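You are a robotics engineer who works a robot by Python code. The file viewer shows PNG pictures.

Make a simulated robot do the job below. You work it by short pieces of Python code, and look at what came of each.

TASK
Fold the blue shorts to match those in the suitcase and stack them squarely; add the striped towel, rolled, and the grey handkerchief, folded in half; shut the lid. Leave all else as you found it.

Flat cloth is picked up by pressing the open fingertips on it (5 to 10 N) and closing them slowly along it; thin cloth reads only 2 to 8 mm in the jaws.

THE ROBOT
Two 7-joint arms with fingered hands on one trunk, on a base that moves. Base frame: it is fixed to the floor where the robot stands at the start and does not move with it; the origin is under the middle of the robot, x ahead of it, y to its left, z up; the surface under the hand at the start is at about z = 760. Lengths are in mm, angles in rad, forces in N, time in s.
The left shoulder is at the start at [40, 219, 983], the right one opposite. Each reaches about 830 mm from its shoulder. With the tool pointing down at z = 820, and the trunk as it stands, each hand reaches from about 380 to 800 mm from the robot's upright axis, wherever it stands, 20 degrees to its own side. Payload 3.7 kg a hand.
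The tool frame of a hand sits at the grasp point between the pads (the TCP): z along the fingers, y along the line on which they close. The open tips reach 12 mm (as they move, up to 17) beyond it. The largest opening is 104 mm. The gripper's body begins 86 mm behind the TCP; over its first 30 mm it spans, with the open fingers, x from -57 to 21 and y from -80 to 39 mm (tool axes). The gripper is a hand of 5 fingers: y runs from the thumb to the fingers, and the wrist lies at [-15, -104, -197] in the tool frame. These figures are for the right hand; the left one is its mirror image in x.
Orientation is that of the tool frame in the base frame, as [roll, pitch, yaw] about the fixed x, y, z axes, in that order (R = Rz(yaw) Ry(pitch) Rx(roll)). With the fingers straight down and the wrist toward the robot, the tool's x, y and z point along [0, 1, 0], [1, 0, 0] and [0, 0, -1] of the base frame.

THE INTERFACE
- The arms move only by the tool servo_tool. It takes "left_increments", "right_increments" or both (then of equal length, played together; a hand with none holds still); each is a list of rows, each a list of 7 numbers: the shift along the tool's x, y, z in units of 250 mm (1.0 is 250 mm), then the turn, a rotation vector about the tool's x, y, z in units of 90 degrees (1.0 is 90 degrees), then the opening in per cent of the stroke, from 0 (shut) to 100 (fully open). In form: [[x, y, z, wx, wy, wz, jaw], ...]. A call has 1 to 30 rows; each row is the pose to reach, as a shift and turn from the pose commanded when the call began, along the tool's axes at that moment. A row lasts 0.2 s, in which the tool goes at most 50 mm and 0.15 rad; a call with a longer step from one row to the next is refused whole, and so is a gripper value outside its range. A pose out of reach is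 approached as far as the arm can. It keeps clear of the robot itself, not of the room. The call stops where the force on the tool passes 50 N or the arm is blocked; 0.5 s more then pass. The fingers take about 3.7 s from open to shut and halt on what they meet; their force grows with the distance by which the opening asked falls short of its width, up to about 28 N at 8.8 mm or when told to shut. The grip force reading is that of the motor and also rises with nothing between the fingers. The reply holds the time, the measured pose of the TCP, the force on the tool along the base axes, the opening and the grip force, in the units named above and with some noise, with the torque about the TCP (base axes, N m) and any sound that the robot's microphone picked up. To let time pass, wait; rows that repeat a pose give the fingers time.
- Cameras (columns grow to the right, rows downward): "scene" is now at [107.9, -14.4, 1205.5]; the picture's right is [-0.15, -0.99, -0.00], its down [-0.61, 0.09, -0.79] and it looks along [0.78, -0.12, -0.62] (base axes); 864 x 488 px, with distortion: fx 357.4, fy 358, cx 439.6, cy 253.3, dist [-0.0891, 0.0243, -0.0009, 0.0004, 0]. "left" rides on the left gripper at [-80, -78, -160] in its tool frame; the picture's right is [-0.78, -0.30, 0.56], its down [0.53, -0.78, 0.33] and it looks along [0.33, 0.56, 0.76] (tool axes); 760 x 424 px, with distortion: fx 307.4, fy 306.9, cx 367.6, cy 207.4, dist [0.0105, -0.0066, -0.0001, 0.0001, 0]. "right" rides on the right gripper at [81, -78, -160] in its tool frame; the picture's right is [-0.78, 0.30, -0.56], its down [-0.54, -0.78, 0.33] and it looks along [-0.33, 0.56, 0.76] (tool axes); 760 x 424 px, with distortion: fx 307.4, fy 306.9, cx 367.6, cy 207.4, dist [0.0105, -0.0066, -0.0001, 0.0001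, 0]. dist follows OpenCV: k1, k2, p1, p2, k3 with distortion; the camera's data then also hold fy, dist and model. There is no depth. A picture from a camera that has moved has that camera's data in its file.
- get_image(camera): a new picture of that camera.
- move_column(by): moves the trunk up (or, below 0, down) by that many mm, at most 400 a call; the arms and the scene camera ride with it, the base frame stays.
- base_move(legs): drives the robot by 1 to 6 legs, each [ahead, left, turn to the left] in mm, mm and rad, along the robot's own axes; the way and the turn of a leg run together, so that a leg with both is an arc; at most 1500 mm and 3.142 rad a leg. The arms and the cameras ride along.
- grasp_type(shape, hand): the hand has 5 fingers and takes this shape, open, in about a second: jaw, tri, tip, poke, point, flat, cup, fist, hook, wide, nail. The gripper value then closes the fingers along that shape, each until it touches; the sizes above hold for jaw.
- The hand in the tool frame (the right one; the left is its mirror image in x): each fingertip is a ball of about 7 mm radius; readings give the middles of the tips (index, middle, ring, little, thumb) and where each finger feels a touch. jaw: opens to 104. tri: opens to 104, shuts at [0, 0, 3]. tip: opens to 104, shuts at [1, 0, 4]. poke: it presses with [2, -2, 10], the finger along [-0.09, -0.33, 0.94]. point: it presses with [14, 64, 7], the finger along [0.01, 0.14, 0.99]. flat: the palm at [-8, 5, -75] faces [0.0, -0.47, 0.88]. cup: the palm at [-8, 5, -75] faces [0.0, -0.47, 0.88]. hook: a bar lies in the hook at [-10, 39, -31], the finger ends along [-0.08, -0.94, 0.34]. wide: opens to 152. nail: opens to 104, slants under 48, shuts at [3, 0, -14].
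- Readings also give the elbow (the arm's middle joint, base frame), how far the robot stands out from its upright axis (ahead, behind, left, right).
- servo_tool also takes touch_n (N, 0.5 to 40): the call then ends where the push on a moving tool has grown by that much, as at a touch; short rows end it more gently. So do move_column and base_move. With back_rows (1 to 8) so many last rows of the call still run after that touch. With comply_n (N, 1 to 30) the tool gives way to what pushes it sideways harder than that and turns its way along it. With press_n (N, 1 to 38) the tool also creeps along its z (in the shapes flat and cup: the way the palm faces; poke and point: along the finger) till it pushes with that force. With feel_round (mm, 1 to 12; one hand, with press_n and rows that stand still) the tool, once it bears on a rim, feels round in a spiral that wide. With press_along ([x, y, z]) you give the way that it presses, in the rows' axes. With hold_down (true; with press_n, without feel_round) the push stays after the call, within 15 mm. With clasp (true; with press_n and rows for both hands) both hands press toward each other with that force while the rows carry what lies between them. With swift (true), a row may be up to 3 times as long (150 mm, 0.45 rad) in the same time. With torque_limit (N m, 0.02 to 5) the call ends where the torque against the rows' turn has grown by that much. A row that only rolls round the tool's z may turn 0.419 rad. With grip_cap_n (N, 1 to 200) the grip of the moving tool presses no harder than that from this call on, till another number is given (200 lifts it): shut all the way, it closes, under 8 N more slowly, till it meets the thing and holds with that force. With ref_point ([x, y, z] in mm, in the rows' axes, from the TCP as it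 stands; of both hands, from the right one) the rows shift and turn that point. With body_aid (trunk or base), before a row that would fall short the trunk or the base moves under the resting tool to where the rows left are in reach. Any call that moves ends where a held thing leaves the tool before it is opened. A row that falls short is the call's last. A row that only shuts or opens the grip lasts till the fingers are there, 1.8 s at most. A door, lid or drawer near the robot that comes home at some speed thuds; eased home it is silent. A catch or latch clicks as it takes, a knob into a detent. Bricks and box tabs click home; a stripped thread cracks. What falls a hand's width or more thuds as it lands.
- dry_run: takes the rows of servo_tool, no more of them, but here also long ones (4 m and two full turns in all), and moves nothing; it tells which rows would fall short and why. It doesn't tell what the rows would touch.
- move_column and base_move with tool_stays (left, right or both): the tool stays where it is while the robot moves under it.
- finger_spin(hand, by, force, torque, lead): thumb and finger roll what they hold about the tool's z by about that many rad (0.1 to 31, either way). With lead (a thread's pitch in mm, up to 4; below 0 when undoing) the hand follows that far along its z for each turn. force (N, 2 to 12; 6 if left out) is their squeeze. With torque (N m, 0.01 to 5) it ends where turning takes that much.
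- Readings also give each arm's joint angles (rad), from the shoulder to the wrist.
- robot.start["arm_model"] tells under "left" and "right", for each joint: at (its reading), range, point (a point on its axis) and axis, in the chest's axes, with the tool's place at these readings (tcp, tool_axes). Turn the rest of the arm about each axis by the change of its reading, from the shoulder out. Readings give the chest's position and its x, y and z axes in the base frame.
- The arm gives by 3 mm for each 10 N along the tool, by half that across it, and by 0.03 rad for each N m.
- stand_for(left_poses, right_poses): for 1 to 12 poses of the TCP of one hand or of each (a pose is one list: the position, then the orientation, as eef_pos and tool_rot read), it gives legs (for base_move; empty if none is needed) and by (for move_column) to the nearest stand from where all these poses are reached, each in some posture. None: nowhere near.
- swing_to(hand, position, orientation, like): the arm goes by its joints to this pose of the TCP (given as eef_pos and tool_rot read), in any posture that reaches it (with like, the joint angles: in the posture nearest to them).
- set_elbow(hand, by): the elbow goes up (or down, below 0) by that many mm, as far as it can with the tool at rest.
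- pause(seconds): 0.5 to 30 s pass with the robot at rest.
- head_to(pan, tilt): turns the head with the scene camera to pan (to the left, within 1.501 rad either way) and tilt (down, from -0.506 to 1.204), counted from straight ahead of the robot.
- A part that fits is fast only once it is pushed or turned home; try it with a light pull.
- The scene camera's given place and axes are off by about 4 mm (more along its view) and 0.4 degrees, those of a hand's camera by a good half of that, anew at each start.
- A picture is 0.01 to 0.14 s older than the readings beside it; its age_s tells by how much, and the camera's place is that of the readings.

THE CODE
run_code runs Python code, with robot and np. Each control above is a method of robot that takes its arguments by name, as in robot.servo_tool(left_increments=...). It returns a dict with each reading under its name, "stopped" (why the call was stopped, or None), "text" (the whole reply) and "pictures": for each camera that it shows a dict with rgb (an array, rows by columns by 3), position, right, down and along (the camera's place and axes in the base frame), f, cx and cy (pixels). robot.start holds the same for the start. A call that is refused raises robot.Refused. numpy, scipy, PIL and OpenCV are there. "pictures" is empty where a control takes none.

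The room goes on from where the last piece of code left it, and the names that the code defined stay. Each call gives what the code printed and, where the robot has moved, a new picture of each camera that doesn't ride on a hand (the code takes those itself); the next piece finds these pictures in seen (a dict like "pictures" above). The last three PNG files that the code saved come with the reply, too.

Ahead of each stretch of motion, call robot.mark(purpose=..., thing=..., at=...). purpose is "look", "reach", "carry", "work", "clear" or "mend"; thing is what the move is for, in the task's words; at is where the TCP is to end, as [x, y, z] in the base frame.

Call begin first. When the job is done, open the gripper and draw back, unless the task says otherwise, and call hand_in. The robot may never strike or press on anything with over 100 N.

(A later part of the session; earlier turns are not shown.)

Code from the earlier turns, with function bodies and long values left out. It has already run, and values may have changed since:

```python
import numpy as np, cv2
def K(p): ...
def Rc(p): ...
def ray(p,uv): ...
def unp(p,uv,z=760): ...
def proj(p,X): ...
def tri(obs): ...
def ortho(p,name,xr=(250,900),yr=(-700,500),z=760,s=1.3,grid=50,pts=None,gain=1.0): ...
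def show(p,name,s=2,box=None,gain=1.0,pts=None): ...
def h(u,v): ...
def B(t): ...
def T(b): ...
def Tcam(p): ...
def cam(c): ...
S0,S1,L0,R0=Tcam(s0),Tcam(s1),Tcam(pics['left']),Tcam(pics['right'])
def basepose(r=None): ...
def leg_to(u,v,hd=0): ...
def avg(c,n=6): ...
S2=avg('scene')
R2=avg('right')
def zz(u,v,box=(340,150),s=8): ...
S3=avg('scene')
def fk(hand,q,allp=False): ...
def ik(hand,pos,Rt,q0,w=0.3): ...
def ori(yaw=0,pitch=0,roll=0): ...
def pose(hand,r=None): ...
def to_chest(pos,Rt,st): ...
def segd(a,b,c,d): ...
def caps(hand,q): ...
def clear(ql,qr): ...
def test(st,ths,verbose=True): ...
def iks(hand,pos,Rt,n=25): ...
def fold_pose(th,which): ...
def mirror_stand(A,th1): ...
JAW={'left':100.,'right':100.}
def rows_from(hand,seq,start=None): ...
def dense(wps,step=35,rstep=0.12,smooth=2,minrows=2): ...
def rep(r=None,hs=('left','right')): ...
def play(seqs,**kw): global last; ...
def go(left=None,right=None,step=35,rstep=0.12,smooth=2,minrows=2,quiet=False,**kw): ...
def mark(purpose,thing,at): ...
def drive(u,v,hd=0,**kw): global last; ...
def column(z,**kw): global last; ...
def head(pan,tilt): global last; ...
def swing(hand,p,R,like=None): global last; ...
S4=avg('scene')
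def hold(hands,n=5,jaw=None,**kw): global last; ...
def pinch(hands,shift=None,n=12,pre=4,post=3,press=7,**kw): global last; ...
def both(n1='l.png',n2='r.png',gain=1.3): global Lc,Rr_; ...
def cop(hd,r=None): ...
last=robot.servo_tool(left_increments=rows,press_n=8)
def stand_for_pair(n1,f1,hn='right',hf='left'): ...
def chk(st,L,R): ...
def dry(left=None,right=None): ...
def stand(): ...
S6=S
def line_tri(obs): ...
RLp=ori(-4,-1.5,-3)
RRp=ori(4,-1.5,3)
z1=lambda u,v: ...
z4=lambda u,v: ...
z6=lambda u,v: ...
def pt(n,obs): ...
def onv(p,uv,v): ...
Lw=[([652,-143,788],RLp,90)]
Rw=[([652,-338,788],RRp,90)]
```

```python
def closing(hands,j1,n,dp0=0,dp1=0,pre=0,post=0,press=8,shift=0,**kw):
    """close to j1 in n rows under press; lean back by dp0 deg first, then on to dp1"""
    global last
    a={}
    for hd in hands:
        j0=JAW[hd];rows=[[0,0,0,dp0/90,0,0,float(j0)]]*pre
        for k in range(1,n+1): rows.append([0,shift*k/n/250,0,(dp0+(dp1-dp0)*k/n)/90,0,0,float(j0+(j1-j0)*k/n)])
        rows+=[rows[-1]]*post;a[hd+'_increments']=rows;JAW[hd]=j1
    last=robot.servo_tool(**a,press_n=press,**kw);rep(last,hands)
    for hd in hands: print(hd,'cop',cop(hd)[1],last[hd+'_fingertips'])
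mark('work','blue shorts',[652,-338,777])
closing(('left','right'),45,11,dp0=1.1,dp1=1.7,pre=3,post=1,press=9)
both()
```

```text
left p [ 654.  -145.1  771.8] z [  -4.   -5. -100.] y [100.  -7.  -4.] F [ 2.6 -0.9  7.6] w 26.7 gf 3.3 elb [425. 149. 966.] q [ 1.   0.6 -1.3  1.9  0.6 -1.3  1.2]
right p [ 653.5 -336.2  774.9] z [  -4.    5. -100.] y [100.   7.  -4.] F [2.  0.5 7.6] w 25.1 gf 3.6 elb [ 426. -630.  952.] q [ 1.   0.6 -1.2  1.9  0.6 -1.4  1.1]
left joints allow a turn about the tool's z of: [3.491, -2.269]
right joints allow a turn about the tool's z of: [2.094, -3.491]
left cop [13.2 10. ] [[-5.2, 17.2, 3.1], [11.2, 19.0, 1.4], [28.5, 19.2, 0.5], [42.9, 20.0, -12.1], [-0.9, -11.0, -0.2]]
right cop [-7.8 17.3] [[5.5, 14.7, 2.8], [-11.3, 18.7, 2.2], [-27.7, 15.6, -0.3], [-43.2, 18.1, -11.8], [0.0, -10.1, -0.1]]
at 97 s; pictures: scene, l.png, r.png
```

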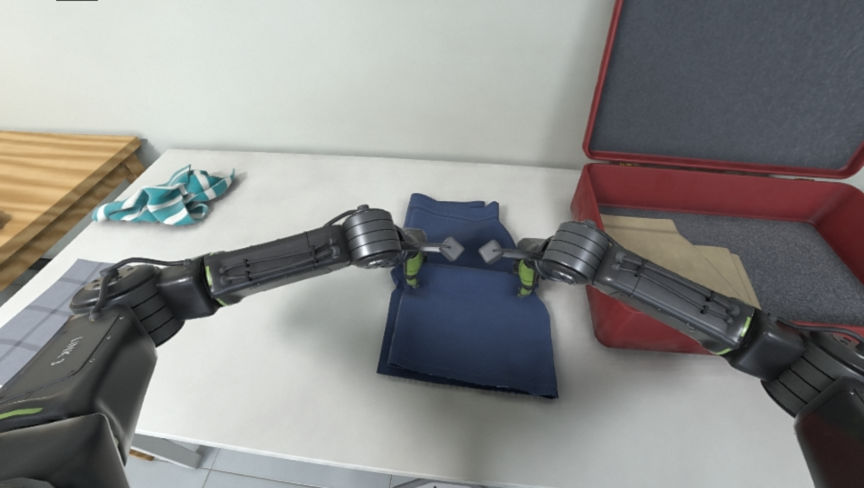

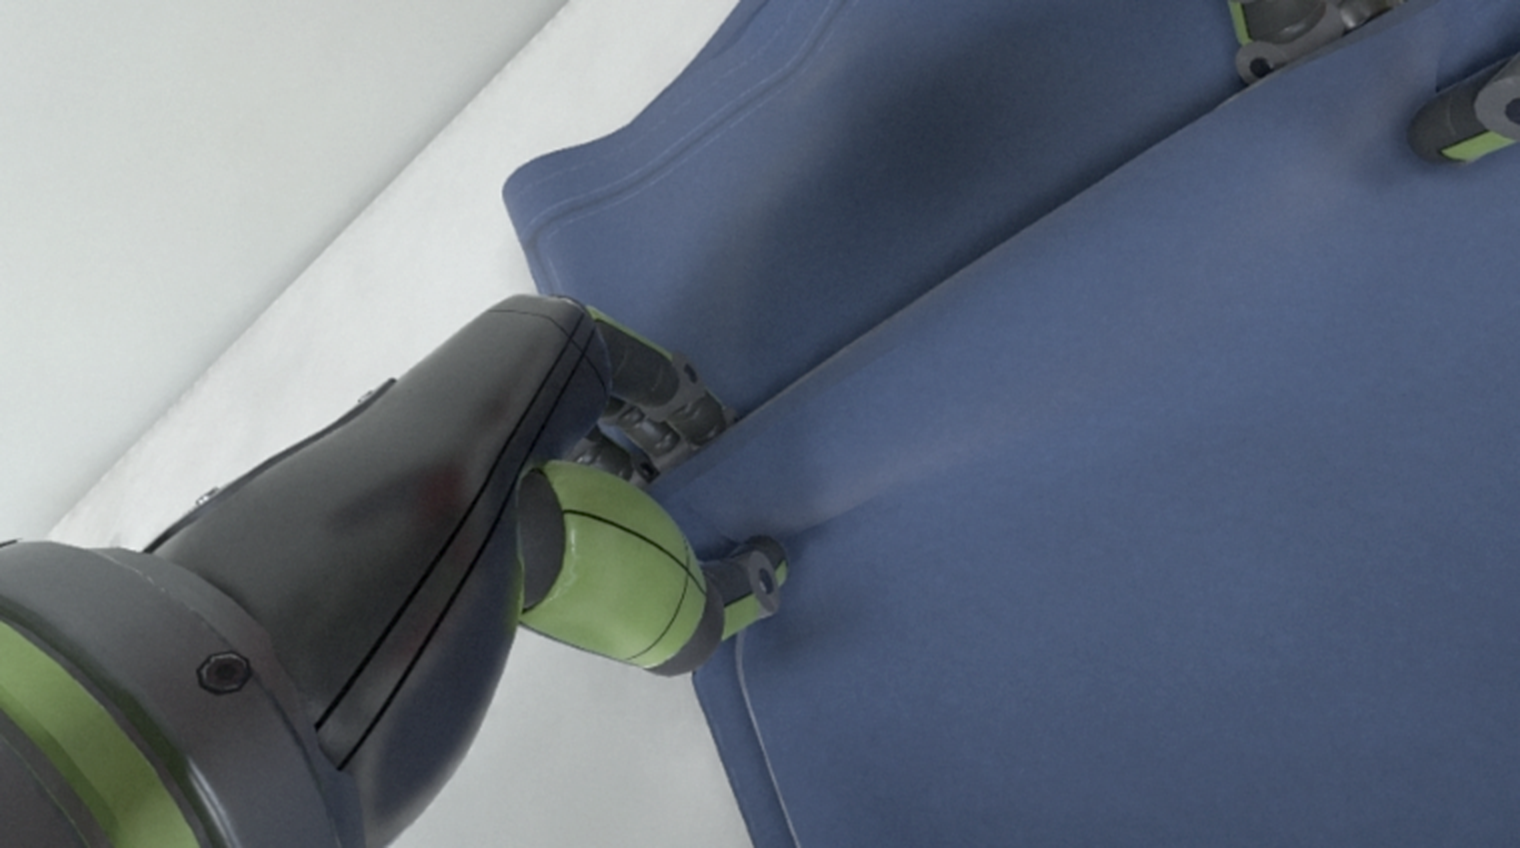

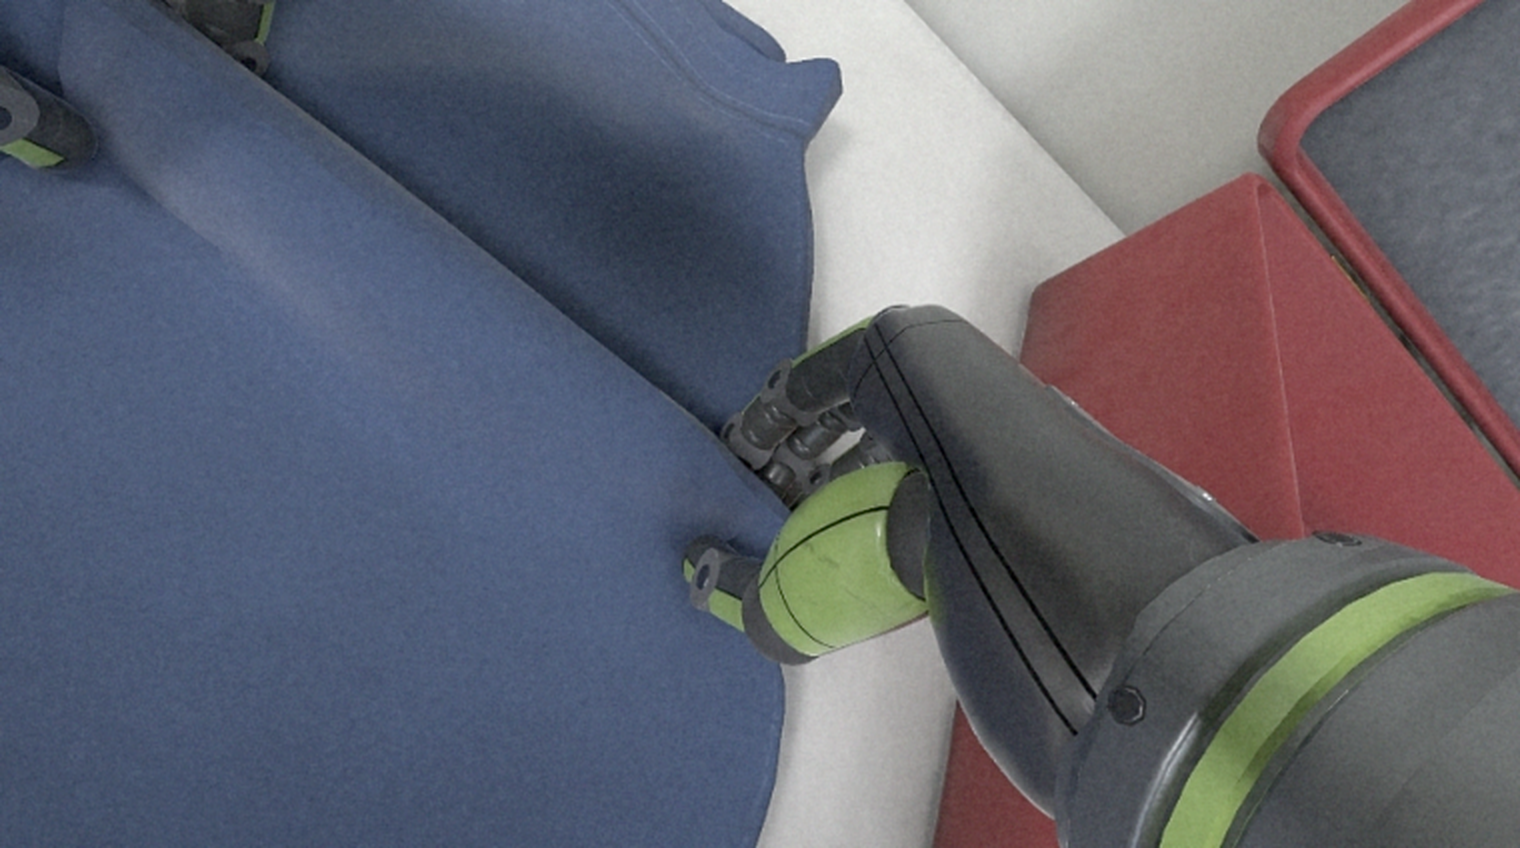

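```python
mark('work','blue shorts',[652,-338,777])
JAW['left']=JAW['right']=30
closing(('left','right'),0,7,dp0=0,dp1=2,post=3,press=8)
mark('carry','blue shorts',[655,-338,850])
go(left=[([655,-144,850],ori(-5,-2,-2),0)],right=[([655,-337,853],ori(5,-2,2),0)],step=12)
both()
```

```text
left p [ 654.  -145.   772.9] z [  -8.   -5. -100.] y [99. -8. -7.] F [ 1.6 -0.5  8.4] w 9.5 gf 27.3 elb [429. 147. 968.] q [ 1.   0.6 -1.3  1.9  0.7 -1.3  1.1]
right p [ 652.6 -334.5  776.1] z [  -8.    5. -100.] y [99.  8. -8.] F [-0.1  1.8  7.8] w 8.6 gf 28.2 elb [ 429. -627.  954.] q [ 1.   0.6 -1.2  1.9  0.6 -1.4  1.1]
left_mean force: [1.31, -0.93, 8.3]
right_mean force: [0.44, 0.53, 8.35]
left joints allow a turn about the tool's z of: [3.316, -2.269]
right joints allow a turn about the tool's z of: [2.269, -3.491]
left cop [ 3.9 12.9] [[-7.1, 11.9, 4.0], [10.5, 13.3, 3.3], [28.2, 10.8, 0.5], [43.0, 9.8, -12.3], [-1.2, -6.4, 0.5]]
right cop [-4.5 11.6] [[2.9, 12.0, 3.0], [-11.2, 12.6, 3.2], [-27.9, 7.8, -0.7], [-41.9, 10.0, -12.0], [0.2, -3.6, -0.4]]
left p [ 653.6 -144.3  844.9] z [  -5.   -3. -100.] y [99. -9. -5.] F [ 0.3 -3.2 -0.8] w 8.9 gf 28.5 elb [440. 150. 996.] q [ 1.1  0.6 -1.2  1.9  0.8 -1.5  1.1]
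right p [ 655.3 -338.   848.4] z [  -4.    3. -100.] y [100.   8.  -4.] F [ 0.2  3.5 -0.9] w 2.7 gf 27.7 elb [ 443. -628.  982.] q [ 1.1  0.6 -1.1  1.9  0.7 -1.5  1.1]
left joints allow a turn about the tool's z of: [3.665, -2.094]
right joints allow a turn about the tool's z of: [2.094, -3.665]
at 102 s; pictures: scene, l.png, r.png
```

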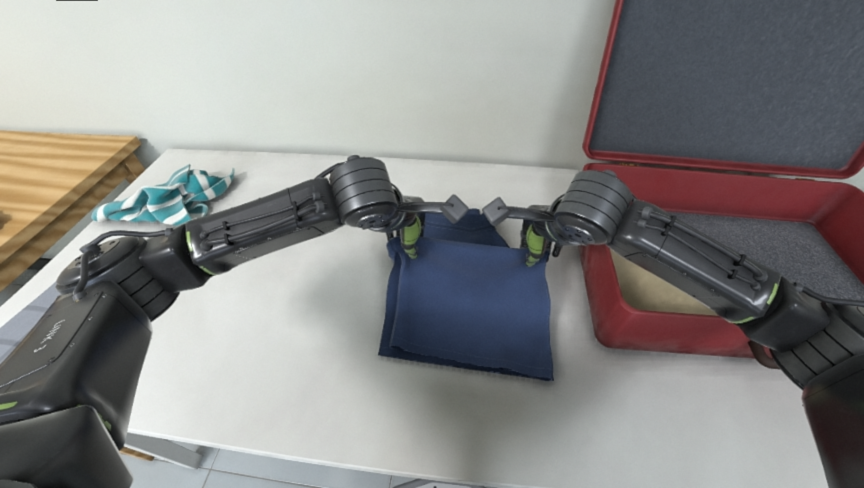

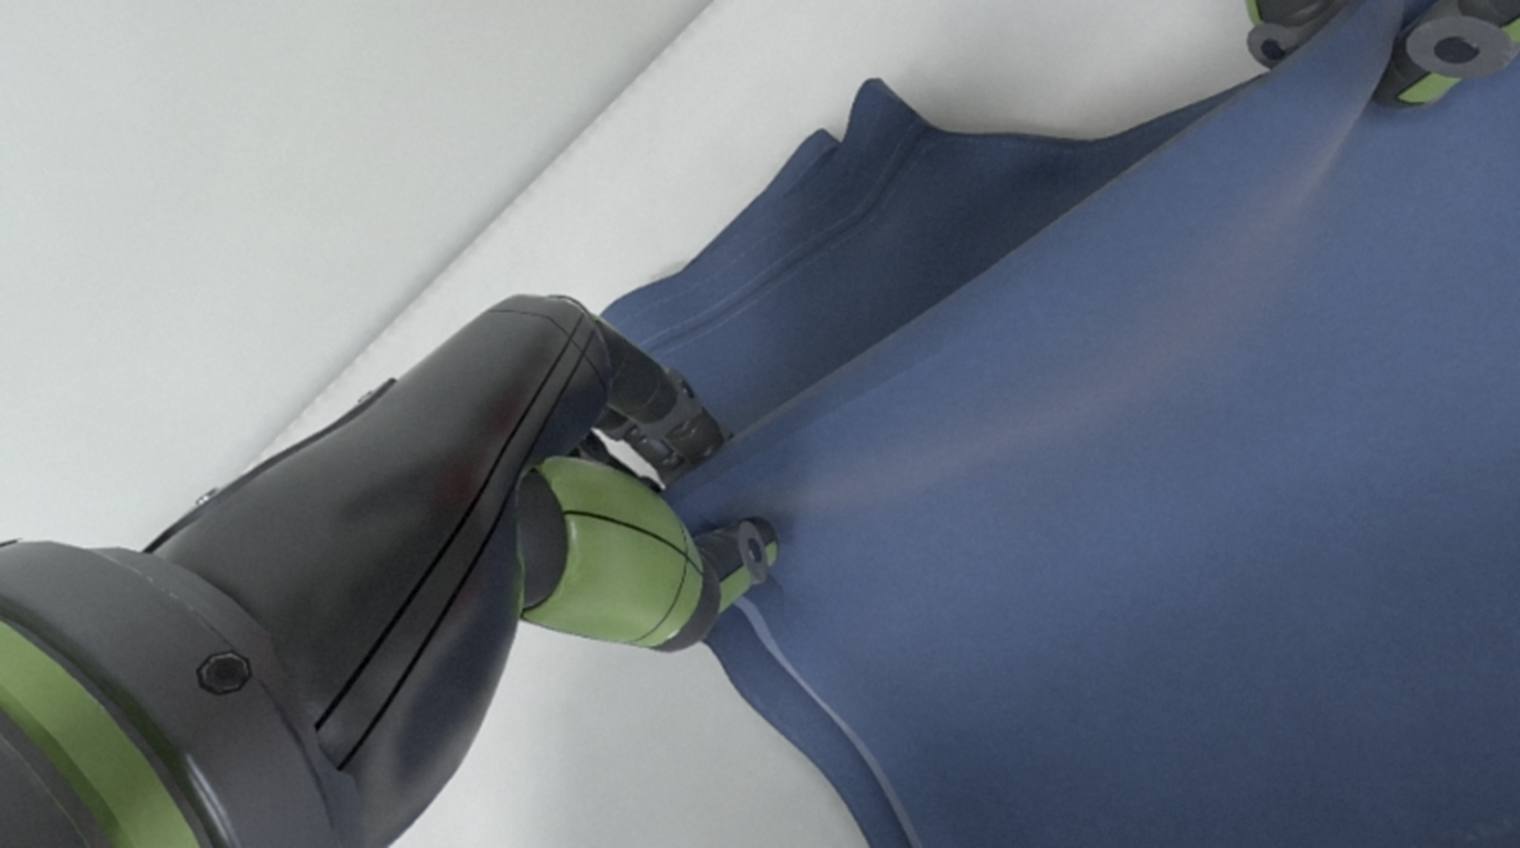

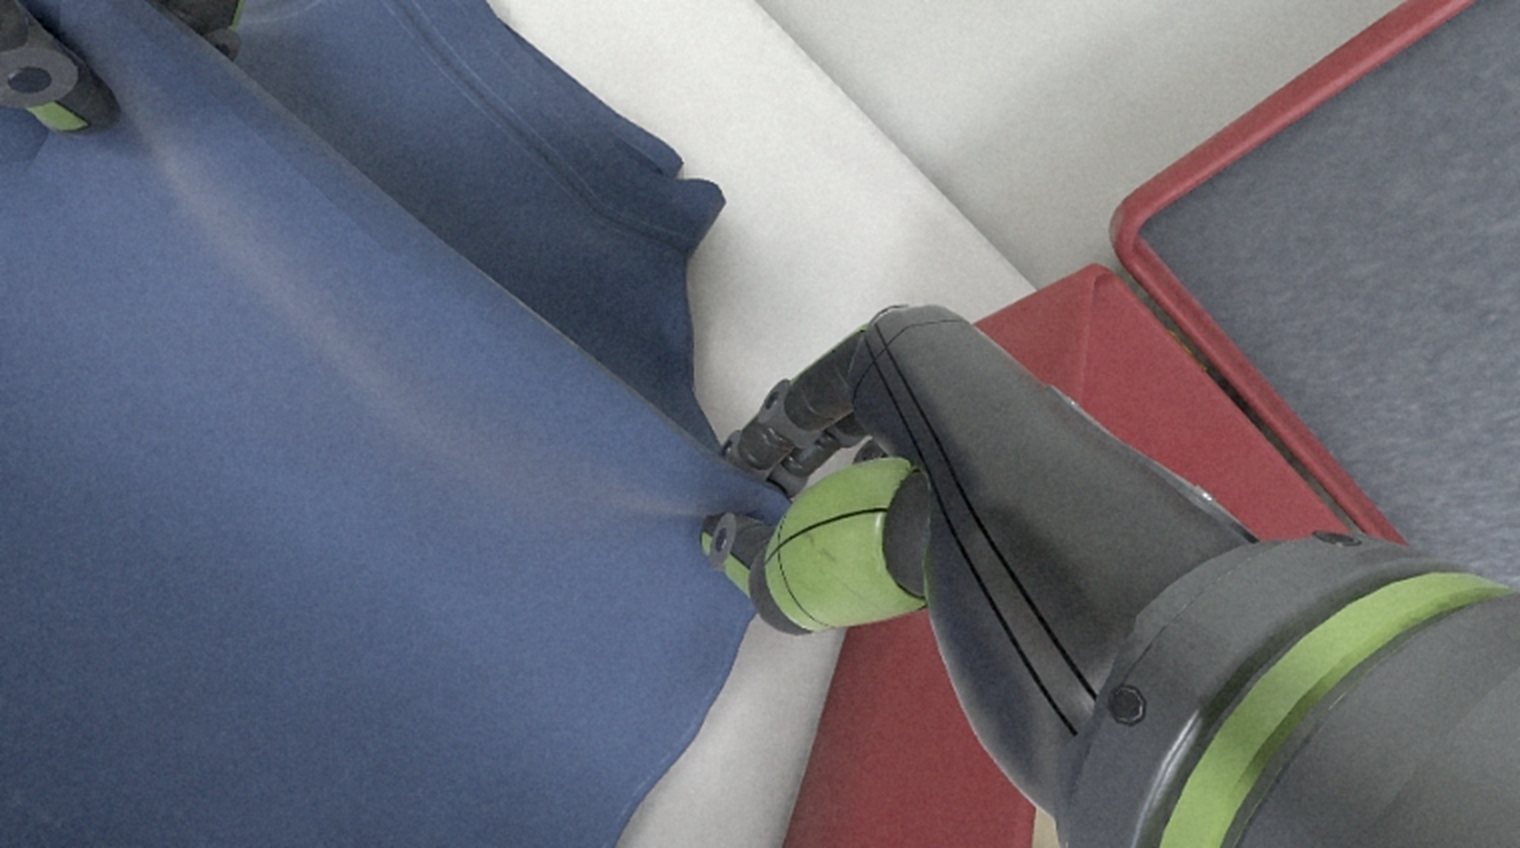

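```python
S=avg('scene');show(S,'z.png',s=6,box=(360,180,600,400),gain=2)
print(last['left_fingertips'],last['right_fingertips'])
print(robot.pause.__doc__ if hasattr(robot.pause,'__doc__') else '')
ortho(S,'o.png',xr=(420,900),yr=(-450,-50),s=2,z=766,gain=1.8)
```

```text
[[-0.9, 12.9, 4.0], [9.4, 11.4, 2.5], [28.5, 8.5, 1.1], [43.2, 8.7, -12.0], [-0.9, -5.9, 1.2]] [[10.3, 10.9, 5.4], [-11.0, 11.7, 4.8], [-27.7, 4.0, -0.5], [-43.1, 6.0, -11.9], [1.6, -2.6, 1.1]]
None
at 102 s; pictures: z.png, o.png
```

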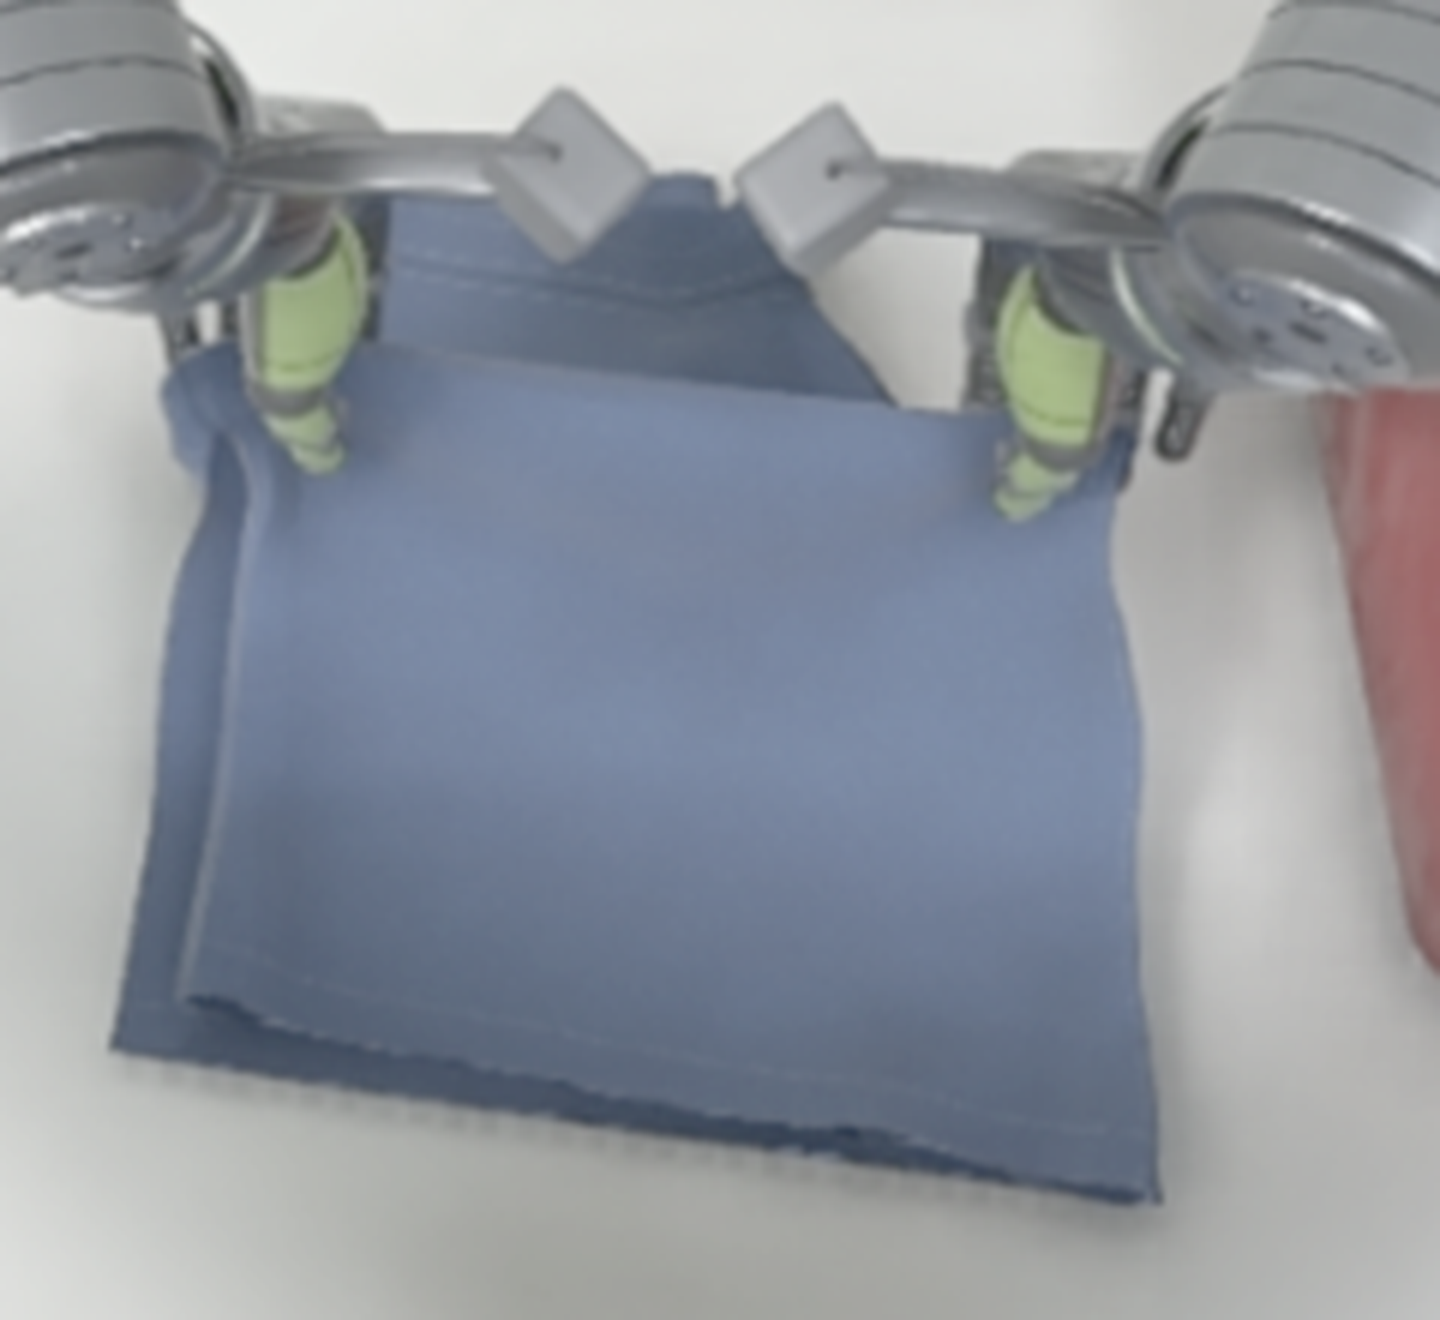

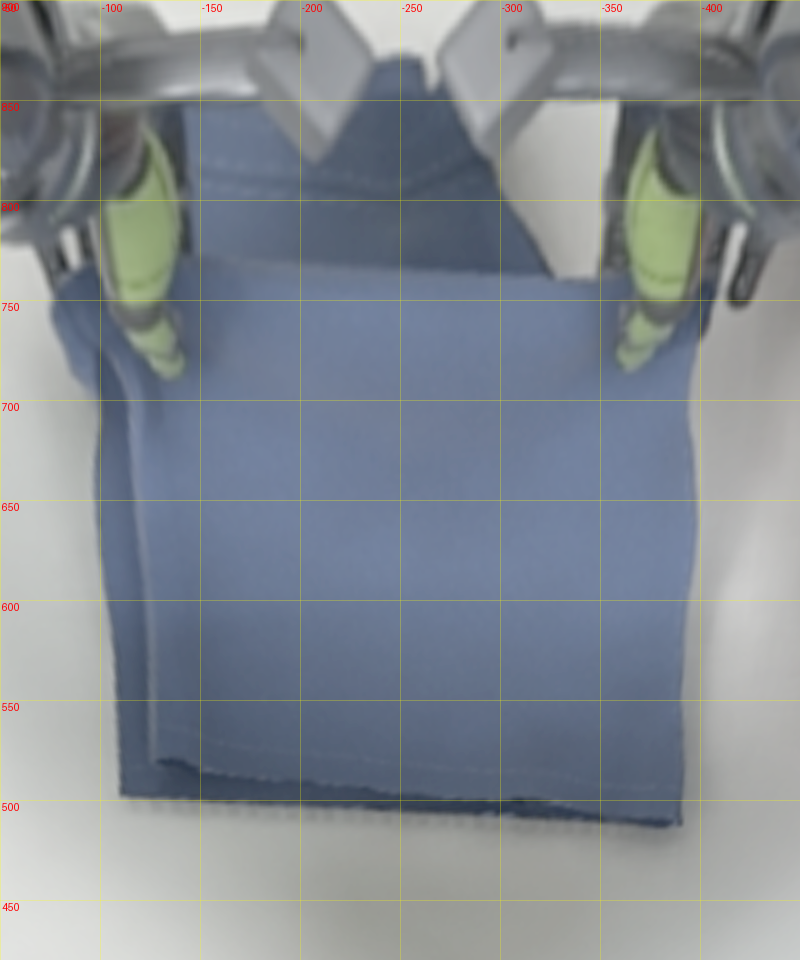

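```python
mark('carry','blue shorts',[665,-335,1010])
Lw=[([658,-146,900],ori(-8,2,-2),0),([665,-146,1010],ori(-9,8,-1),0)];Rw=[([658,-335,903],ori(8,2,2),0),([665,-335,1013],ori(9,8,1),0)]
if dry(left=Lw,right=Rw):
    go(left=Lw,right=Rw,step=16)
    both()
    S=avg('scene');show(S,'z.png',s=4,box=(320,60,640,380),gain=2)
```

```text
every row is in reach
left p [ 664.9 -145.5 1009.5] z [ 14.  -3. -99.] y [ 98. -15.  14.] F [ 0.1 -0.3 -1.4] w 5.9 gf 27.6 elb [ 461.  149. 1071.] q [ 1.4  0.6 -1.1  2.   0.9 -1.6  1. ]
right p [ 664.6 -335.9 1012.4] z [ 13.   4. -99.] y [98. 16. 14.] F [-0.   0.9 -1.4] w 1.6 gf 27.7 elb [ 469. -624. 1056.] q [ 1.4  0.6 -1.   2.   0.9 -1.7  1. ]
left joints allow a turn about the tool's z of: [3.491, -2.443]
right joints allow a turn about the tool's z of: [2.443, -3.491]
at 109 s; pictures: scene, l.png, r.png, z.png
```

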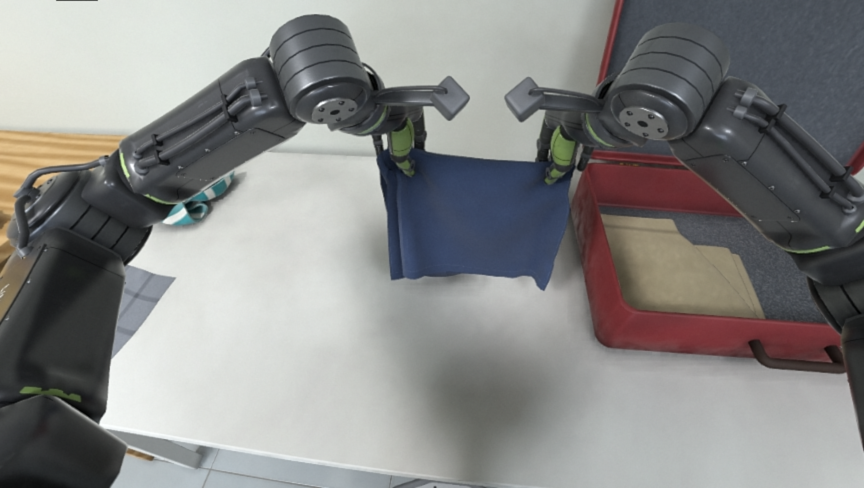

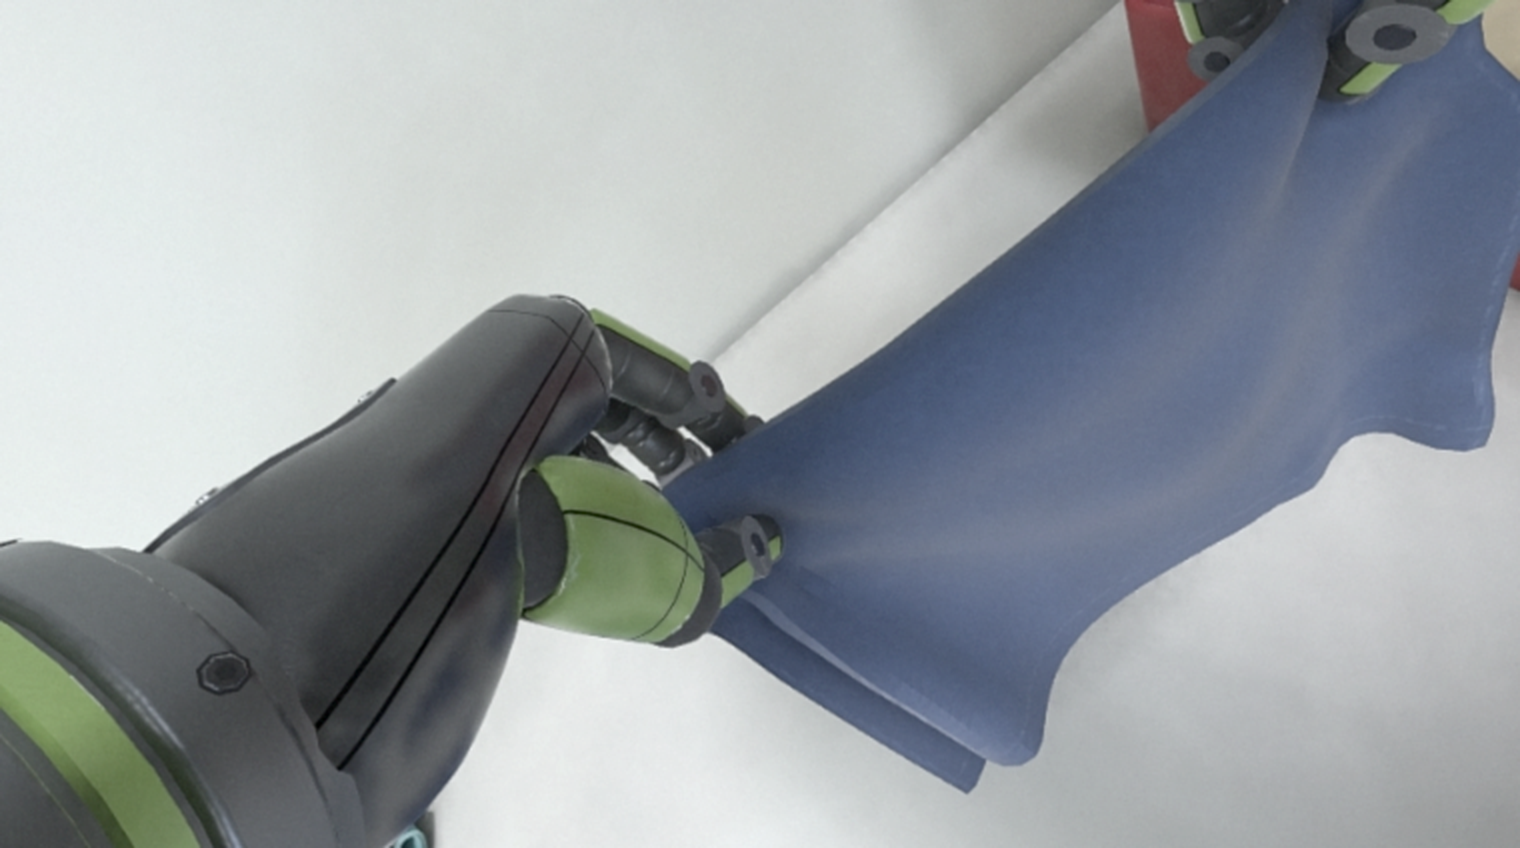

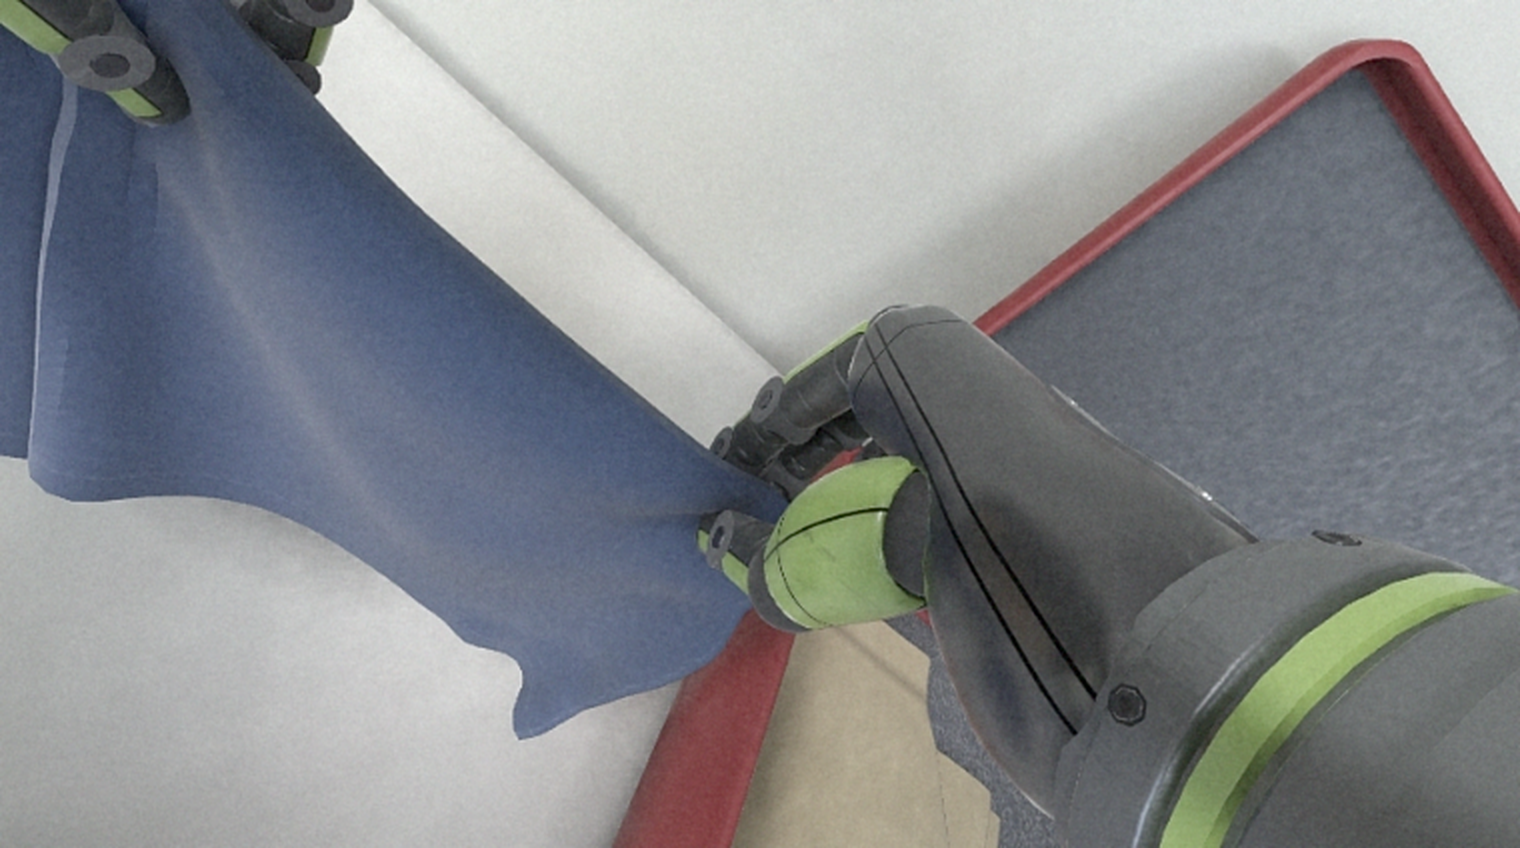

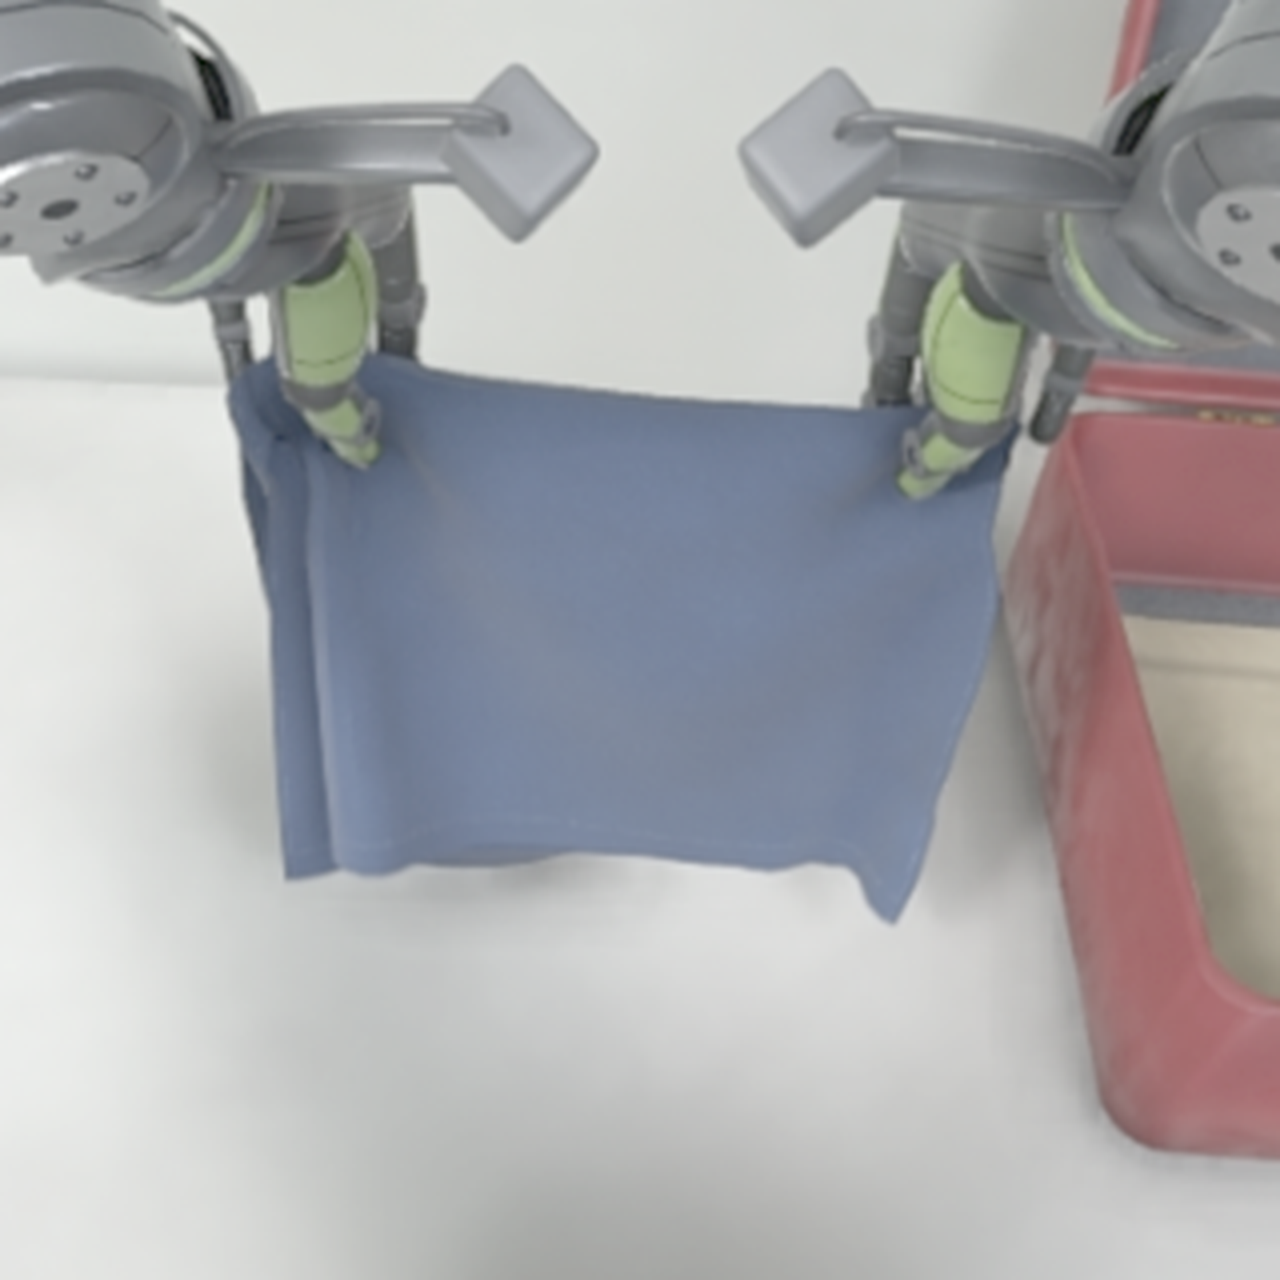

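```python
mark('carry','blue shorts',[670,-738,1138])
column(1228)
drive(162,-646,0)
rep()
head(0.0,0.85)
both()
S=avg('scene');show(S,'s.png',gain=1.3)
```

```text
chest [ 161.8 -245.4 1230.5] None
base 161.5 -642.1 0.1 None
left p [ 670.5 -546.1 1138.4] z [ 14.  -3. -99.] y [ 98. -15.  14.] F [-0.  -0.2 -1.2] w 4.1 gf 28.3 elb [ 466. -249. 1202.] q [ 1.4  0.6 -1.1  2.   0.9 -1.6  1. ]
right p [ 669.  -736.6 1141.2] z [ 13.   4. -99.] y [98. 15. 14.] F [ 0.   0.2 -0.9] w 1.6 gf 28.1 elb [  471. -1024.  1187.] q [ 1.4  0.6 -1.   2.   0.9 -1.7  1. ]
at 116 s; pictures: scene, l.png, r.png, s.png
```

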